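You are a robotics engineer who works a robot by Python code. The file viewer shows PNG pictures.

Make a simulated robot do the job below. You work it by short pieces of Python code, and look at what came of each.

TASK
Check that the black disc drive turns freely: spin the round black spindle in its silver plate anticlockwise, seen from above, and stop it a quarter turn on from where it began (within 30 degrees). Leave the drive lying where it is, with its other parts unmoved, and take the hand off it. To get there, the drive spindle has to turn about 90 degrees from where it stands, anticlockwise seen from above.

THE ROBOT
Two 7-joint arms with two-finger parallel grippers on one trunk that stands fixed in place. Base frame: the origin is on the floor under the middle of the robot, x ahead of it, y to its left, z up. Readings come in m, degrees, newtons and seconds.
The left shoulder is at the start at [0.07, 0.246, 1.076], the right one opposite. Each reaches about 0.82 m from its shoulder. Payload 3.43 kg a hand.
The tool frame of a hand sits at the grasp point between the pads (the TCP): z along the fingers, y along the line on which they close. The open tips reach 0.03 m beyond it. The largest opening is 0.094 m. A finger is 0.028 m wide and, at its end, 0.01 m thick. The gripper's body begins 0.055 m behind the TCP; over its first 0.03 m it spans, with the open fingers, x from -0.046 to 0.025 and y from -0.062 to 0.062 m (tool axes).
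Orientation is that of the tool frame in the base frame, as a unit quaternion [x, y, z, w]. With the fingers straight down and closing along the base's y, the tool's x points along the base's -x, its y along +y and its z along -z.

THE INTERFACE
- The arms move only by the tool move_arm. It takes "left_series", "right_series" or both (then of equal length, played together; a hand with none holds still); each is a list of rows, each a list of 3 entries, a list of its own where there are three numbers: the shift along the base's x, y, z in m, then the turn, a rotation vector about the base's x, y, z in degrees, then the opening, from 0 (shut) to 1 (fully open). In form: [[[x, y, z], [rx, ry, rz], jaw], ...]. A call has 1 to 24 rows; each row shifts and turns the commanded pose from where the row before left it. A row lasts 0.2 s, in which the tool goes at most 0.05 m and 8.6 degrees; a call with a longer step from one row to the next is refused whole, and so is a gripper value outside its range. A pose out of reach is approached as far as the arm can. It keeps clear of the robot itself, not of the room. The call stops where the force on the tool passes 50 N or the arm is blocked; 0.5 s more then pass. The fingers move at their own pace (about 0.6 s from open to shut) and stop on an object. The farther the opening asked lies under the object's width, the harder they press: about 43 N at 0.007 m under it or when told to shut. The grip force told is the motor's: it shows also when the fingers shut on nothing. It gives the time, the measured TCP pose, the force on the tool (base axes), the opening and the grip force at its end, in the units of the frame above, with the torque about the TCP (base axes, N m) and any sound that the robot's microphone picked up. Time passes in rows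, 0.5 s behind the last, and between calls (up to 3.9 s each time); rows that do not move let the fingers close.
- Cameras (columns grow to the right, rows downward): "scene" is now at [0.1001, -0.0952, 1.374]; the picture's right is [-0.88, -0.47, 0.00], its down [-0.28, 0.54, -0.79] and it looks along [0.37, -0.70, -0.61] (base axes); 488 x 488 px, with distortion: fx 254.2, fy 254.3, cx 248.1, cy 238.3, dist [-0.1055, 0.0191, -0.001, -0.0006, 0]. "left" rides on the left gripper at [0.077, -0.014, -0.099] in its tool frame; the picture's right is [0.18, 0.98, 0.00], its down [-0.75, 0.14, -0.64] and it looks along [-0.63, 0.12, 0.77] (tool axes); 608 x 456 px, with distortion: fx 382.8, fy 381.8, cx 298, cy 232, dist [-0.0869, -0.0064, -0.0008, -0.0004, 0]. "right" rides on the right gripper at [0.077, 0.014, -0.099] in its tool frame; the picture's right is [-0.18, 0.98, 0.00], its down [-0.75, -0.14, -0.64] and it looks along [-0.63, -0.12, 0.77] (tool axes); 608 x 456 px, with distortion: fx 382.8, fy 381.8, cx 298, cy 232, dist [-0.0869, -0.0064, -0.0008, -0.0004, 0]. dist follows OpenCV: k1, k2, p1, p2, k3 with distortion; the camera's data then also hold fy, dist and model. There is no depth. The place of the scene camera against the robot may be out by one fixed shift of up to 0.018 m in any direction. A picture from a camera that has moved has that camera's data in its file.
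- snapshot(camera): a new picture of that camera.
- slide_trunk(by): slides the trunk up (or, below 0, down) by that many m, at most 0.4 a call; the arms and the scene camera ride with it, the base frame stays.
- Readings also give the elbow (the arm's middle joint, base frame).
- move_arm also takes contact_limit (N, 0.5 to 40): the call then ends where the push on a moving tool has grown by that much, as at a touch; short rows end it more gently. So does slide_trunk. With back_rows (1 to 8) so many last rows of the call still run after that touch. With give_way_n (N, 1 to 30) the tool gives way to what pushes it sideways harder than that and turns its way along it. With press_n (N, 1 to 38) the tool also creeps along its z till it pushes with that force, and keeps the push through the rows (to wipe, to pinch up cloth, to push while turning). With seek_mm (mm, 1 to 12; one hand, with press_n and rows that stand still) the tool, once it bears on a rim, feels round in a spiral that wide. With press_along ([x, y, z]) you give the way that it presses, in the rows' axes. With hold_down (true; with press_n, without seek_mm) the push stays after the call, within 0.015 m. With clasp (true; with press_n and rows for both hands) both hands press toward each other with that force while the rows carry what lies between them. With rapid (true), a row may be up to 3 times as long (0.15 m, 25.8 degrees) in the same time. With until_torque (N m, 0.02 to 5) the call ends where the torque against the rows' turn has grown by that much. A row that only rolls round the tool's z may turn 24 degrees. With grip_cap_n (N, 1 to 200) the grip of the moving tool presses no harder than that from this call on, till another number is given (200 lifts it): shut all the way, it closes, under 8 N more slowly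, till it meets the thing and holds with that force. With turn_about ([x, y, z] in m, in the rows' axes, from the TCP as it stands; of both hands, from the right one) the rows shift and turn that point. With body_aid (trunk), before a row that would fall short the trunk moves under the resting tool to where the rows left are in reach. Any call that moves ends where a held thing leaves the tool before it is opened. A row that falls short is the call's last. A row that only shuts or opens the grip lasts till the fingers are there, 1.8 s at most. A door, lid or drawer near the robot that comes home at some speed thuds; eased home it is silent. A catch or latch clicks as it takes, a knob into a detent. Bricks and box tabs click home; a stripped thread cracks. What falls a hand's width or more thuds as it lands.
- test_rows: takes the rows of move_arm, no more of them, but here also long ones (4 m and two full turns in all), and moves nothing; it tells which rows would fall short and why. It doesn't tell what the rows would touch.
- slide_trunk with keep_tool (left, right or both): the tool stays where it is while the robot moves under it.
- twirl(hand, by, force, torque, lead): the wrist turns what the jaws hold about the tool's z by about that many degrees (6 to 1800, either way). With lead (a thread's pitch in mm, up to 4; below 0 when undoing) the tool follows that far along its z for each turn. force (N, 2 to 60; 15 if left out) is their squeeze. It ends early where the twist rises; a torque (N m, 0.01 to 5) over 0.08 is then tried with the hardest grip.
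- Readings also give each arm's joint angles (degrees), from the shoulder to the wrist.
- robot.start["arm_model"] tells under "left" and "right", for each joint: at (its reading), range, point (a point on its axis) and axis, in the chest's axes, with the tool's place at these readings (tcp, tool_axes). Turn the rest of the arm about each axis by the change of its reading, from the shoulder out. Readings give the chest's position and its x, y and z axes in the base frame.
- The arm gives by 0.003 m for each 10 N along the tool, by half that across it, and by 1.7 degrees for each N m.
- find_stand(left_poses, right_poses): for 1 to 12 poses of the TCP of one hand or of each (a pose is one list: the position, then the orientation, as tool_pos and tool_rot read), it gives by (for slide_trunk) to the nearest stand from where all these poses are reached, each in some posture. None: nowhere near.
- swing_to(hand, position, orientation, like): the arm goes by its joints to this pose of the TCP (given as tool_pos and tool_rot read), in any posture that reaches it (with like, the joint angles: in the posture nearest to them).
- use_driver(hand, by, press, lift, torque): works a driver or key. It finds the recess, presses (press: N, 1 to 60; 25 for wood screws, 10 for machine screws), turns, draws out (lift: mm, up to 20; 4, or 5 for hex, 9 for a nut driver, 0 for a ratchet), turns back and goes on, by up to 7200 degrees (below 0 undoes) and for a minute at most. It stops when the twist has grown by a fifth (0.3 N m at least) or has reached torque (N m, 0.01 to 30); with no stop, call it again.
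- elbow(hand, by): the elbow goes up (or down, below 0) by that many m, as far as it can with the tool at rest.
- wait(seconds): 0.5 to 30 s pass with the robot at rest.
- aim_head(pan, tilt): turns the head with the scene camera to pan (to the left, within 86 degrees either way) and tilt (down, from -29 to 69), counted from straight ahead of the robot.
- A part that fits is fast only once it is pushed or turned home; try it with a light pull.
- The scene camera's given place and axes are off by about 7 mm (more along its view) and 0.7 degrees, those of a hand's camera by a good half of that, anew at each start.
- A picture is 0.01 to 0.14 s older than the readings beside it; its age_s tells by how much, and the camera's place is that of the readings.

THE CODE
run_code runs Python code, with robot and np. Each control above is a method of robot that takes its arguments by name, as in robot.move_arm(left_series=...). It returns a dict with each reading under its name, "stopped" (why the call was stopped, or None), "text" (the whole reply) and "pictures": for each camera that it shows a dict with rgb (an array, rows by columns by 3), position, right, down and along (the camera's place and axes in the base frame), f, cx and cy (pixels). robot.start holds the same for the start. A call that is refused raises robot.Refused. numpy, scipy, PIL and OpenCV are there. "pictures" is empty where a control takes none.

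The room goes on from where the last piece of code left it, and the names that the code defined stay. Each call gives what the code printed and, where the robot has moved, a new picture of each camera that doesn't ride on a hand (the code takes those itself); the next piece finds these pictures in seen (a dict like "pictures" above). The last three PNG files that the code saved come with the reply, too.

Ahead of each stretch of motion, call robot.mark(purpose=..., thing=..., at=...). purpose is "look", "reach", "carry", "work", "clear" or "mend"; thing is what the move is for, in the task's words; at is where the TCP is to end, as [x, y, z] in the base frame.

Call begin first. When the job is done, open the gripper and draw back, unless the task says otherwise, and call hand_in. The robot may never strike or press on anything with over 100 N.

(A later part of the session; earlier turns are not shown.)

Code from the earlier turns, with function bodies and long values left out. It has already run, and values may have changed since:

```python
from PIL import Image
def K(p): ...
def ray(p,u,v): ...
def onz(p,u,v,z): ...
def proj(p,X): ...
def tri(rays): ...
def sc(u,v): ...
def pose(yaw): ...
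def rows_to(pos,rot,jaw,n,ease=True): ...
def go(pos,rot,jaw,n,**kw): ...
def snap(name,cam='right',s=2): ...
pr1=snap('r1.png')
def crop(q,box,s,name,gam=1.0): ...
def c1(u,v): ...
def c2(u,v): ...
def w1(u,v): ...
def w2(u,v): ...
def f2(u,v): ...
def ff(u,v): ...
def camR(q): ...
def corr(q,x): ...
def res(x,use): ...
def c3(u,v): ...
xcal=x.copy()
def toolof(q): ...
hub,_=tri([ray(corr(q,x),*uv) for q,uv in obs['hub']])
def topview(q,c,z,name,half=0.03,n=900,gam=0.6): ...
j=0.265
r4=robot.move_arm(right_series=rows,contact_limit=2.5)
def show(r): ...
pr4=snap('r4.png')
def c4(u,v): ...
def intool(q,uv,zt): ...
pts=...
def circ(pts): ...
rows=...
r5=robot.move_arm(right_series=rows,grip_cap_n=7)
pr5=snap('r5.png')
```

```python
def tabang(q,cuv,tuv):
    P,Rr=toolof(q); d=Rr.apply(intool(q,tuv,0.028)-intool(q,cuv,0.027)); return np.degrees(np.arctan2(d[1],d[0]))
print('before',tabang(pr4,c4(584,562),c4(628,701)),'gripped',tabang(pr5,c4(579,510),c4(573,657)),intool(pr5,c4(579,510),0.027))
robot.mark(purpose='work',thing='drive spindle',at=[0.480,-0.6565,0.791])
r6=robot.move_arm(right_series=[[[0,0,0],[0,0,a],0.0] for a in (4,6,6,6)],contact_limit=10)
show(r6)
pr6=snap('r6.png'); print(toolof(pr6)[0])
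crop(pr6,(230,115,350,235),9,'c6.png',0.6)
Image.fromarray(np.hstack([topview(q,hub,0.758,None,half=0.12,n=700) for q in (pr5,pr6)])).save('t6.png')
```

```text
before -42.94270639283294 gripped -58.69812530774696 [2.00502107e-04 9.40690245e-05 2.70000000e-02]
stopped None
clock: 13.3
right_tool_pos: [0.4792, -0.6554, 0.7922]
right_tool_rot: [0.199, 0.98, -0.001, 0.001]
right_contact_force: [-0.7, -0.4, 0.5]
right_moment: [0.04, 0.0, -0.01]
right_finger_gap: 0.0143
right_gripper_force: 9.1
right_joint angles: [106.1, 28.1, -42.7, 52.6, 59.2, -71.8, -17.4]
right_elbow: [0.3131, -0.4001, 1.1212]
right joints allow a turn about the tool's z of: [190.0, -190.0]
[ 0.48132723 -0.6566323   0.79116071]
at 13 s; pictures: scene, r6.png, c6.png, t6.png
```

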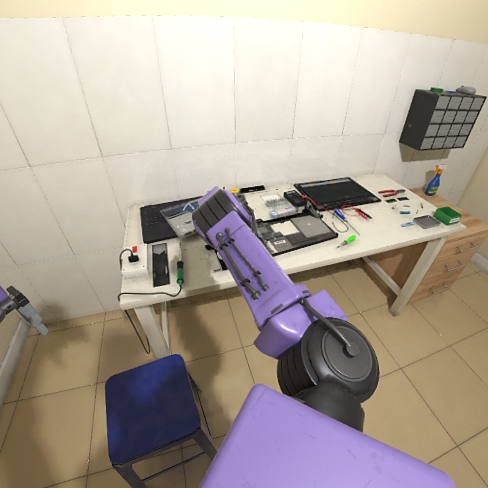

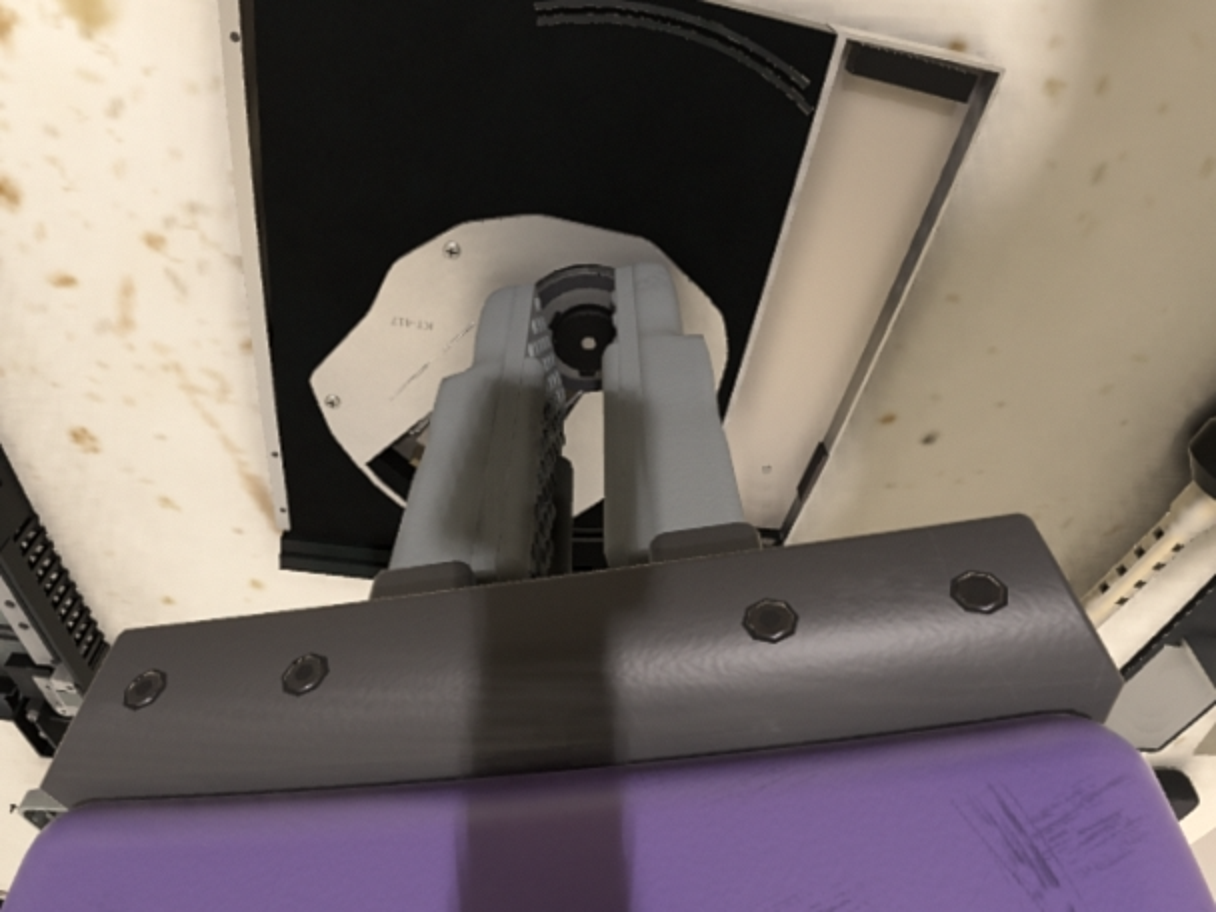

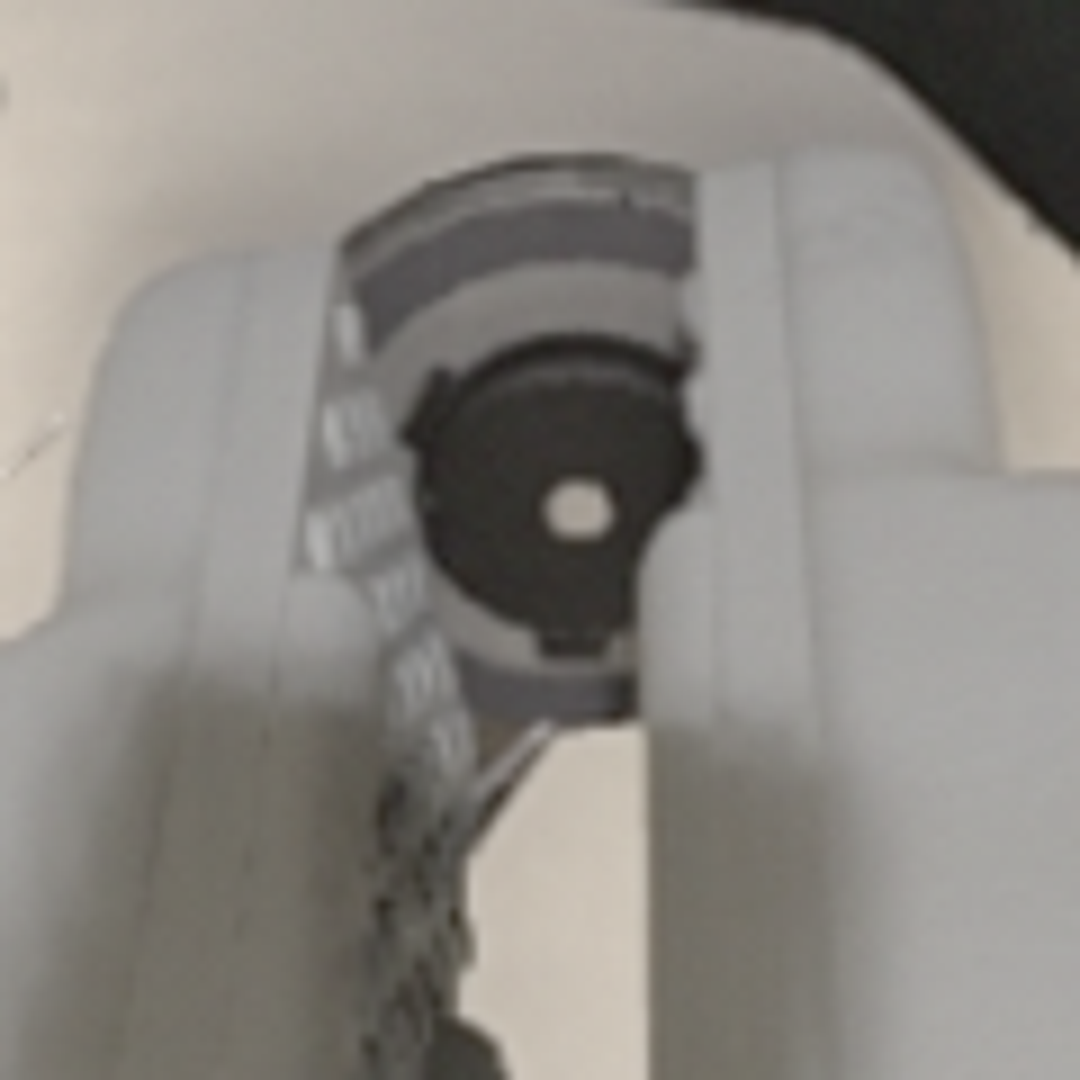

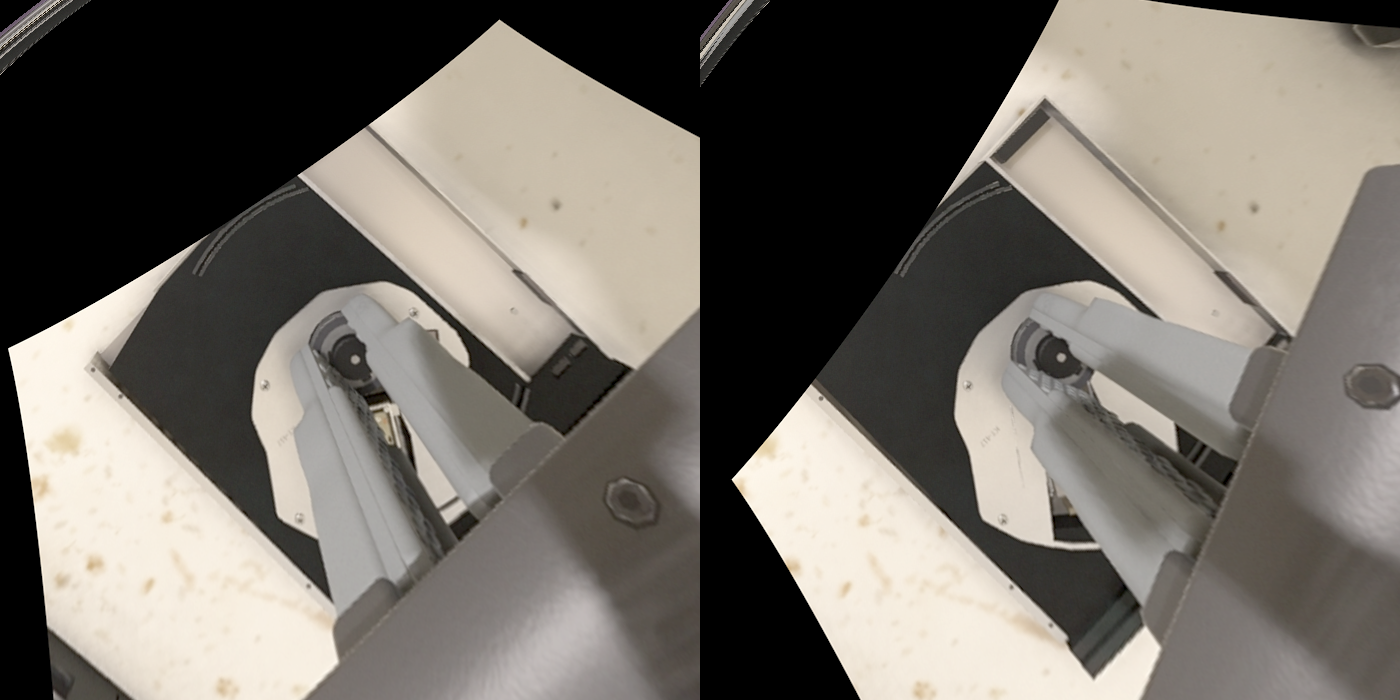

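```python
rows=[[[0,0,0],[0,0,a],0.0] for a in (4,7,8,8,8,8,8,8,8,7,6,3)]
print(robot.test_rows(right_series=rows)['text'])
robot.mark(purpose='work',thing='drive spindle',at=[0.480,-0.6565,0.791])
r7=robot.move_arm(right_series=rows,contact_limit=10)
show(r7)
pr7=snap('r7.png'); print(toolof(pr7)[0])
crop(pr7,(230,115,350,235),9,'c7.png',0.6)
Image.fromarray(np.hstack([topview(q,hub,0.758,None,half=0.12,n=700) for q in (pr5,pr7)])).save('t7.png')
```

```text
every row is in reach
stopped None
clock: 16.3
right_tool_pos: [0.4793, -0.6553, 0.7918]
right_tool_rot: [-0.501, 0.865, 0.0, -0.001]
right_contact_force: [0.1, 0.6, -0.5]
right_moment: [0.0, 0.01, 0.0]
right_finger_gap: 0.0143
right_gripper_force: 8.4
right_joint angles: [109.3, 31.8, -35.5, 52.3, 47.1, -69.2, -97.3]
right_elbow: [0.3006, -0.412, 1.131]
right joints allow a turn about the tool's z of: [270.0, -80.0]
[ 0.47907858 -0.65639085  0.79057074]
at 16 s; pictures: scene, r7.png, c7.png, t7.png
```

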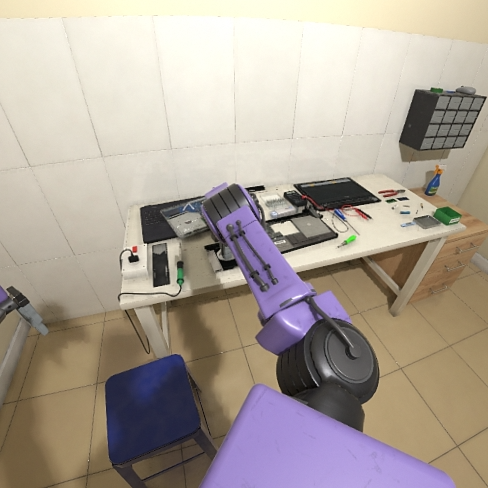

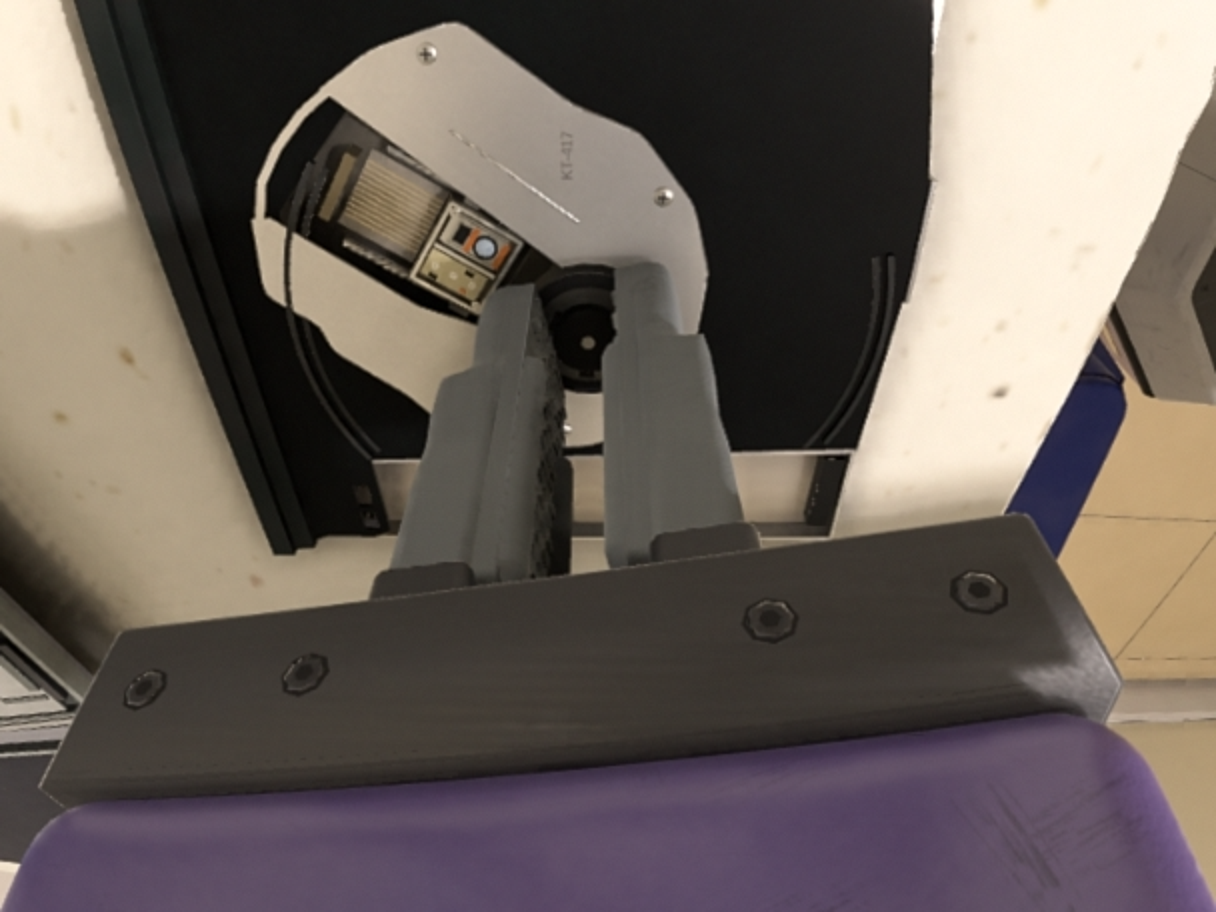

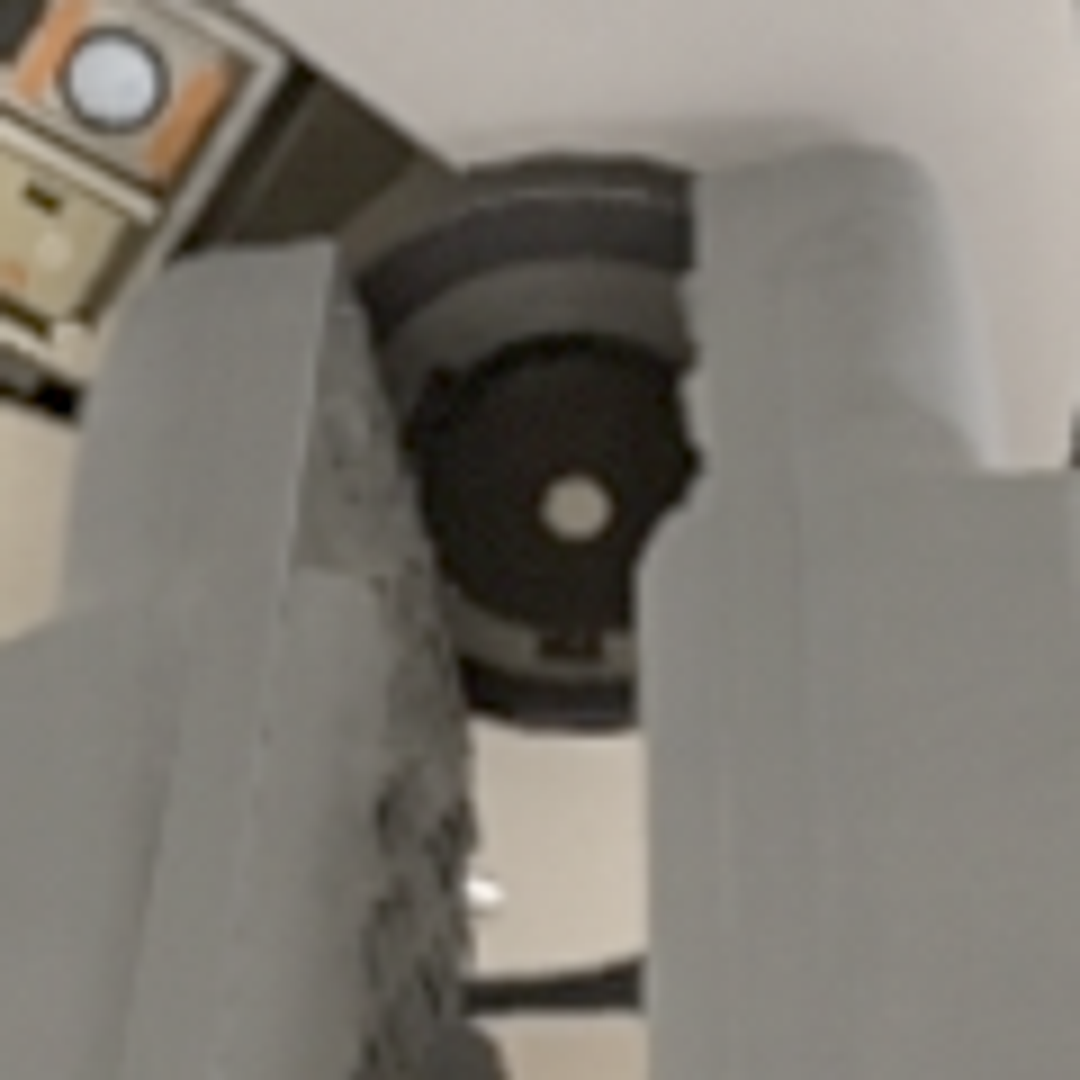

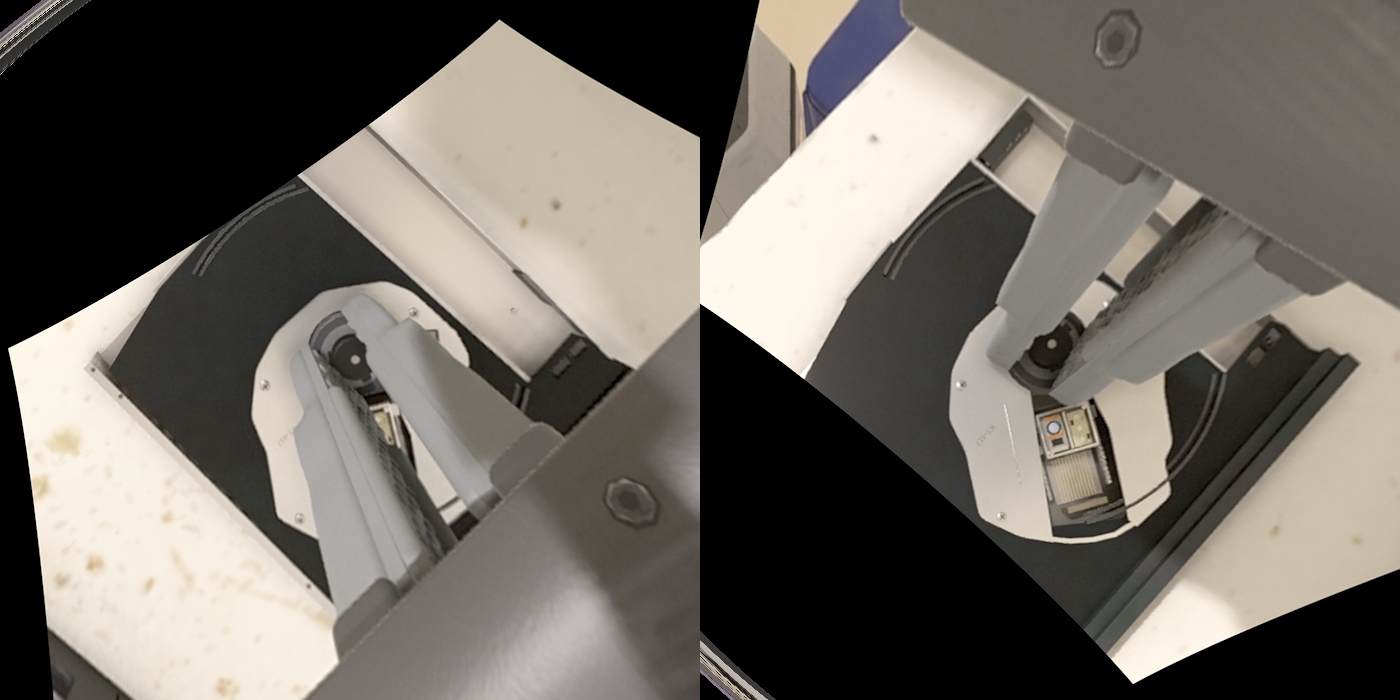

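```python
print('tab now',tabang(pr7,c4(577,508),c4(571,657)))
robot.mark(purpose='clear',thing='drive spindle',at=[0.480,-0.656,0.891])
z3=[0,0,0]
rows=[[z3,z3,0.22],[z3,z3,0.28]]+[[[0,0,dz],z3,j] for dz,j in ((0.004,0.32),(0.012,0.42),(0.024,0.6),(0.03,0.8),(0.02,1.0),(0.01,1.0))]
r8=robot.move_arm(right_series=rows)
show(r8)
pr8=snap('r8.png')
Image.fromarray(np.hstack([topview(q,hub,0.762,None,half=0.03,n=700) for q in (pr1,pr8)])).save('t8.png')
Image.fromarray(np.hstack([topview(q,hub,0.758,None,half=0.14,n=700) for q in (pr1,pr8)])).save('t8w.png')
```

```text
tab now 46.50239408157304
stopped None
clock: 19.1
right_tool_pos: [0.4807, -0.6552, 0.892]
right_tool_rot: [-0.501, 0.866, -0.002, 0.0]
right_contact_force: [-0.7, -0.3, -0.4]
right_moment: [-0.03, 0.0, 0.04]
right_finger_gap: 0.0942
right_gripper_force: 0.1
right_joint angles: [122.6, 28.3, -42.1, 56.0, 46.3, -78.6, -93.0]
right_elbow: [0.289, -0.4009, 1.1883]
right joints allow a turn about the tool's z of: [270.0, -110.0]
at 19 s; pictures: scene, r8.png, t8.png, t8w.png
```

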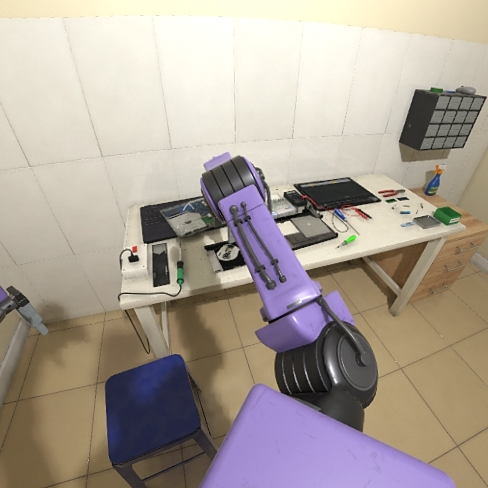

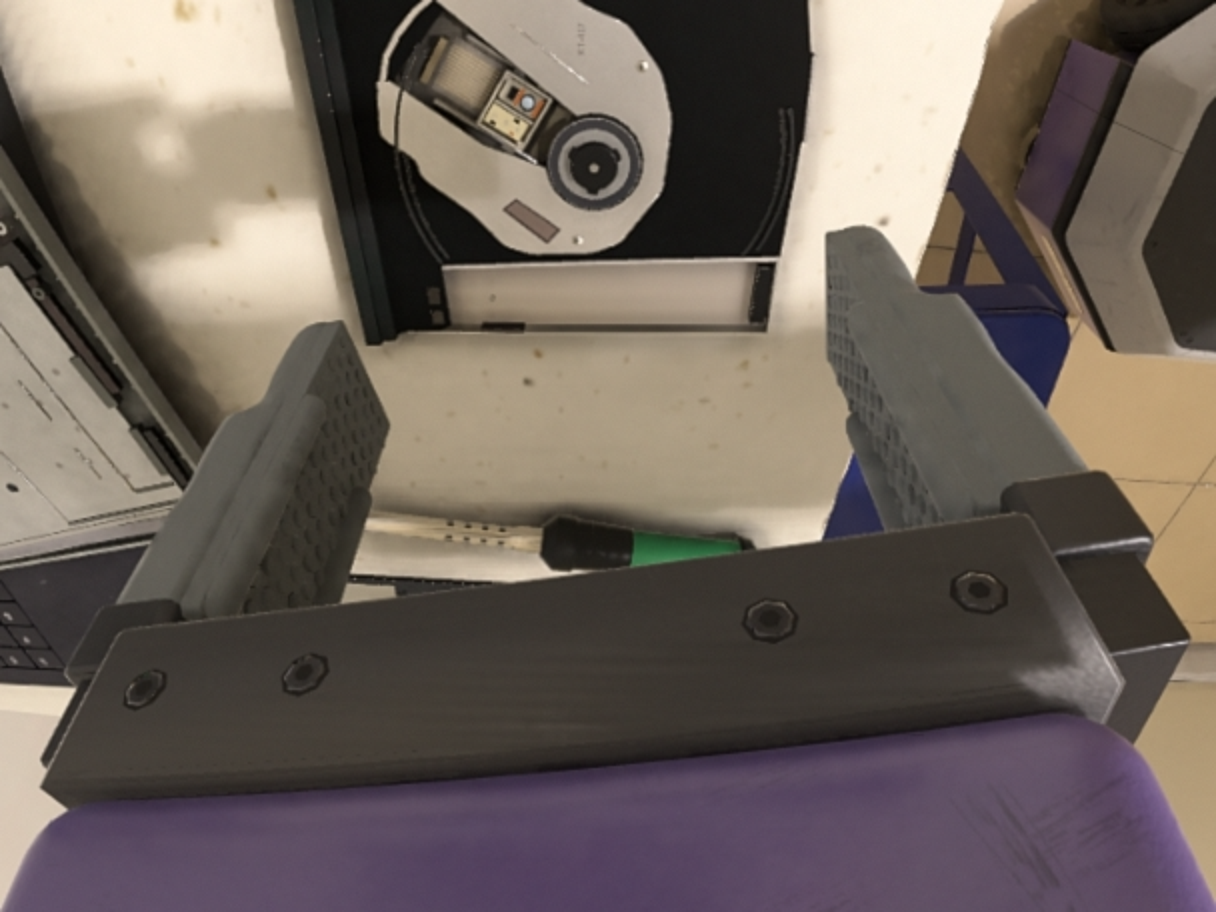

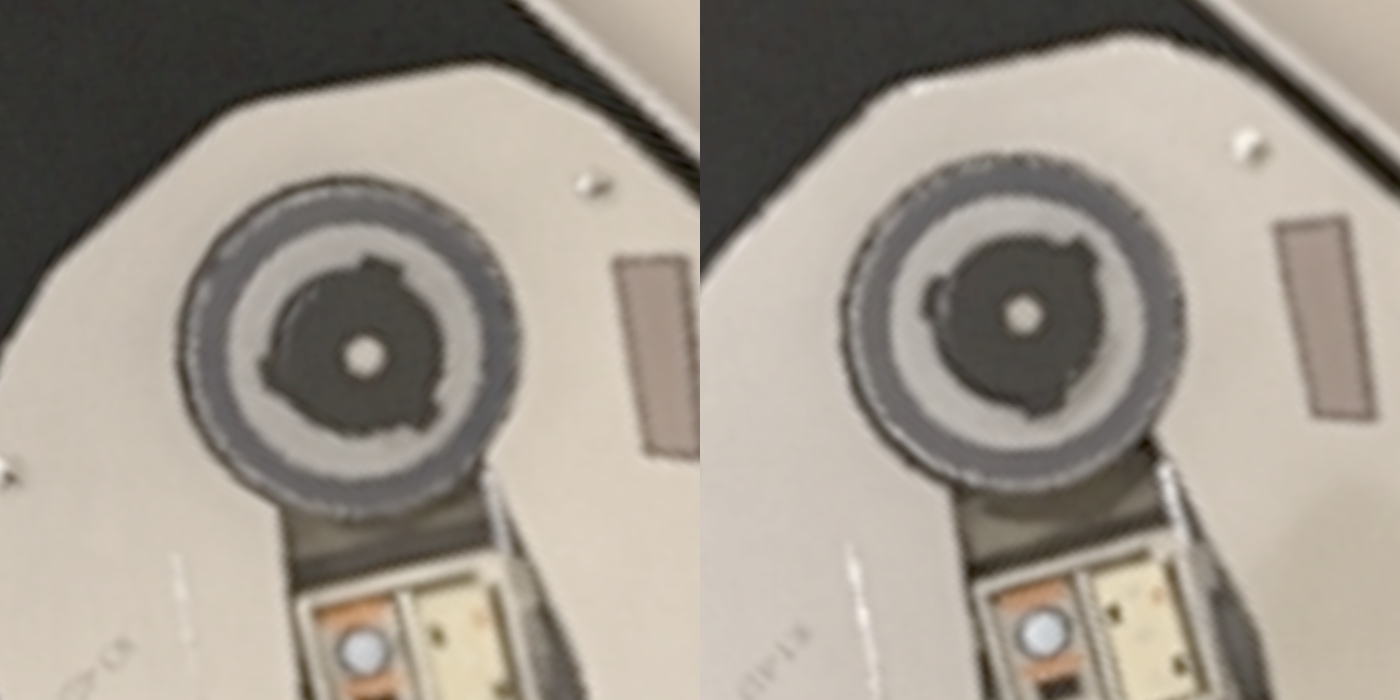

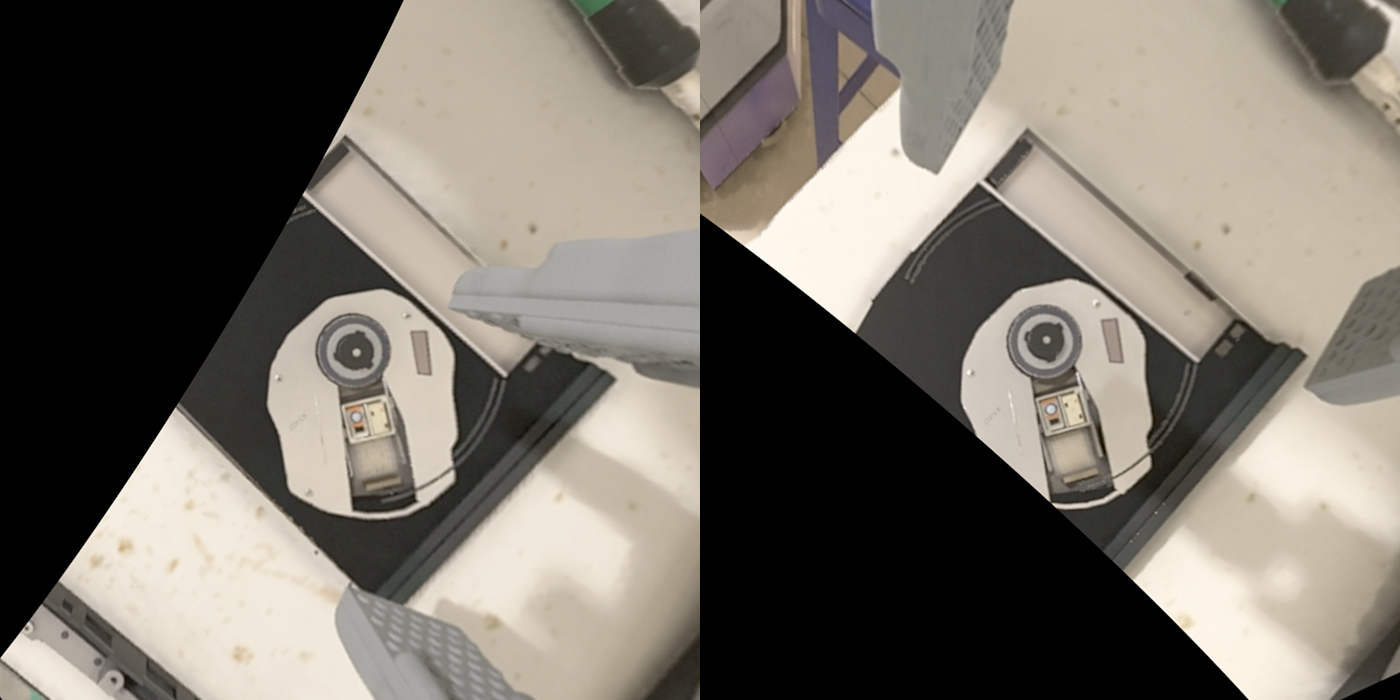

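```python
def P(q,uv,z): return onz(corr(q,xcal),*uv,z)[:2]
def rigid(A,B):
    A=np.array(A);B=np.array(B);a=A-A.mean(0);b=B-B.mean(0)
    th=np.arctan2((a[:,0]*b[:,1]-a[:,1]*b[:,0]).sum(),(a*b).sum()); return np.degrees(th),(B.mean(0)-A.mean(0)).round(4)
A=[P(pr1,w1(499,200),.759),P(pr1,w1(961,505),.759),P(pr1,c1(492,487),.763),P(pr1,f2(707,333),.759)]
B=[P(pr8,f2(643,66),.759),P(pr8,f2(578,240),.759),P(pr8,f2(594,168),.763),P(pr8,f2(443,266),.759)]
print('drive',rigid(A,B))
A2=[P(pr1,ff(1229,202),.748),P(pr1,ff(1171,164),.748),P(pr1,ff(427,512),.748)]
B2=[P(pr8,f2(528,382),.748),P(pr8,f2(539,353),.748),P(pr8,f2(184,10),.748)]
print('table',rigid(A2,B2),(np.array(B2)-A2).round(4))
print('lens to hub',np.linalg.norm(P(pr1,c1(102,709),.758)-A[2]),np.linalg.norm(P(pr8,f2(527,102),.758)-B[2]))
pr9=robot.snapshot(camera='right')['pictures']['right']
crop(pr9,(255,38,345,128),9,'c9.png',0.6)
```

```text
drive (np.float64(2.2491169977933505), array([-0.0034,  0.0036]))
table (np.float64(-0.030894345385802283), array([-0.0037,  0.0037])) [[-0.0036  0.0035]
 [-0.0038  0.0033]
 [-0.0037  0.0042]]
lens to hub 0.026502953075758194 0.02687278968031928
at 19 s; pictures: c9.png
```

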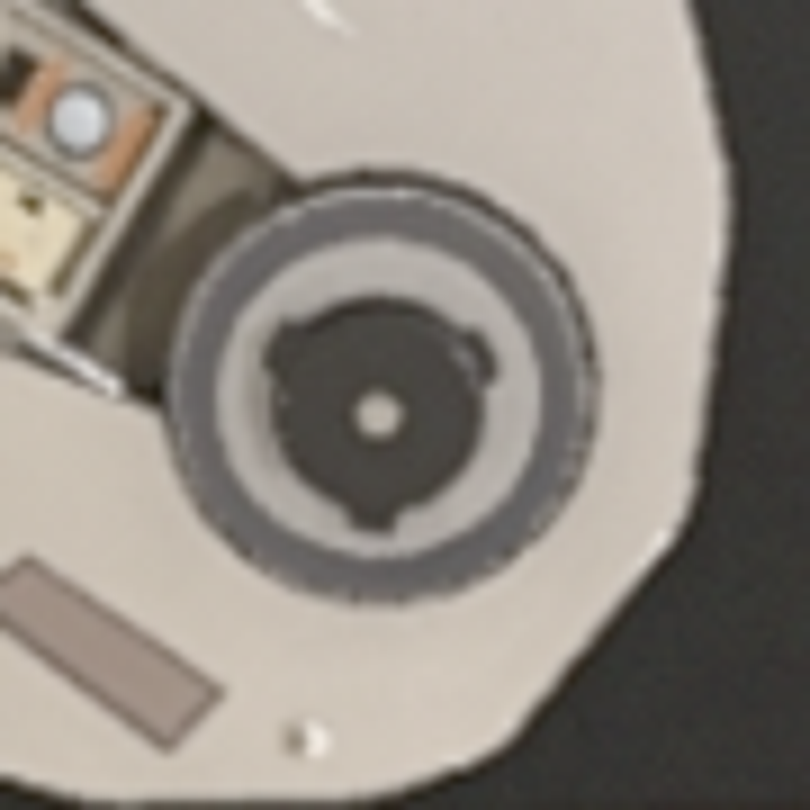

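Request:
hand_in()

```text
Handed in.
```

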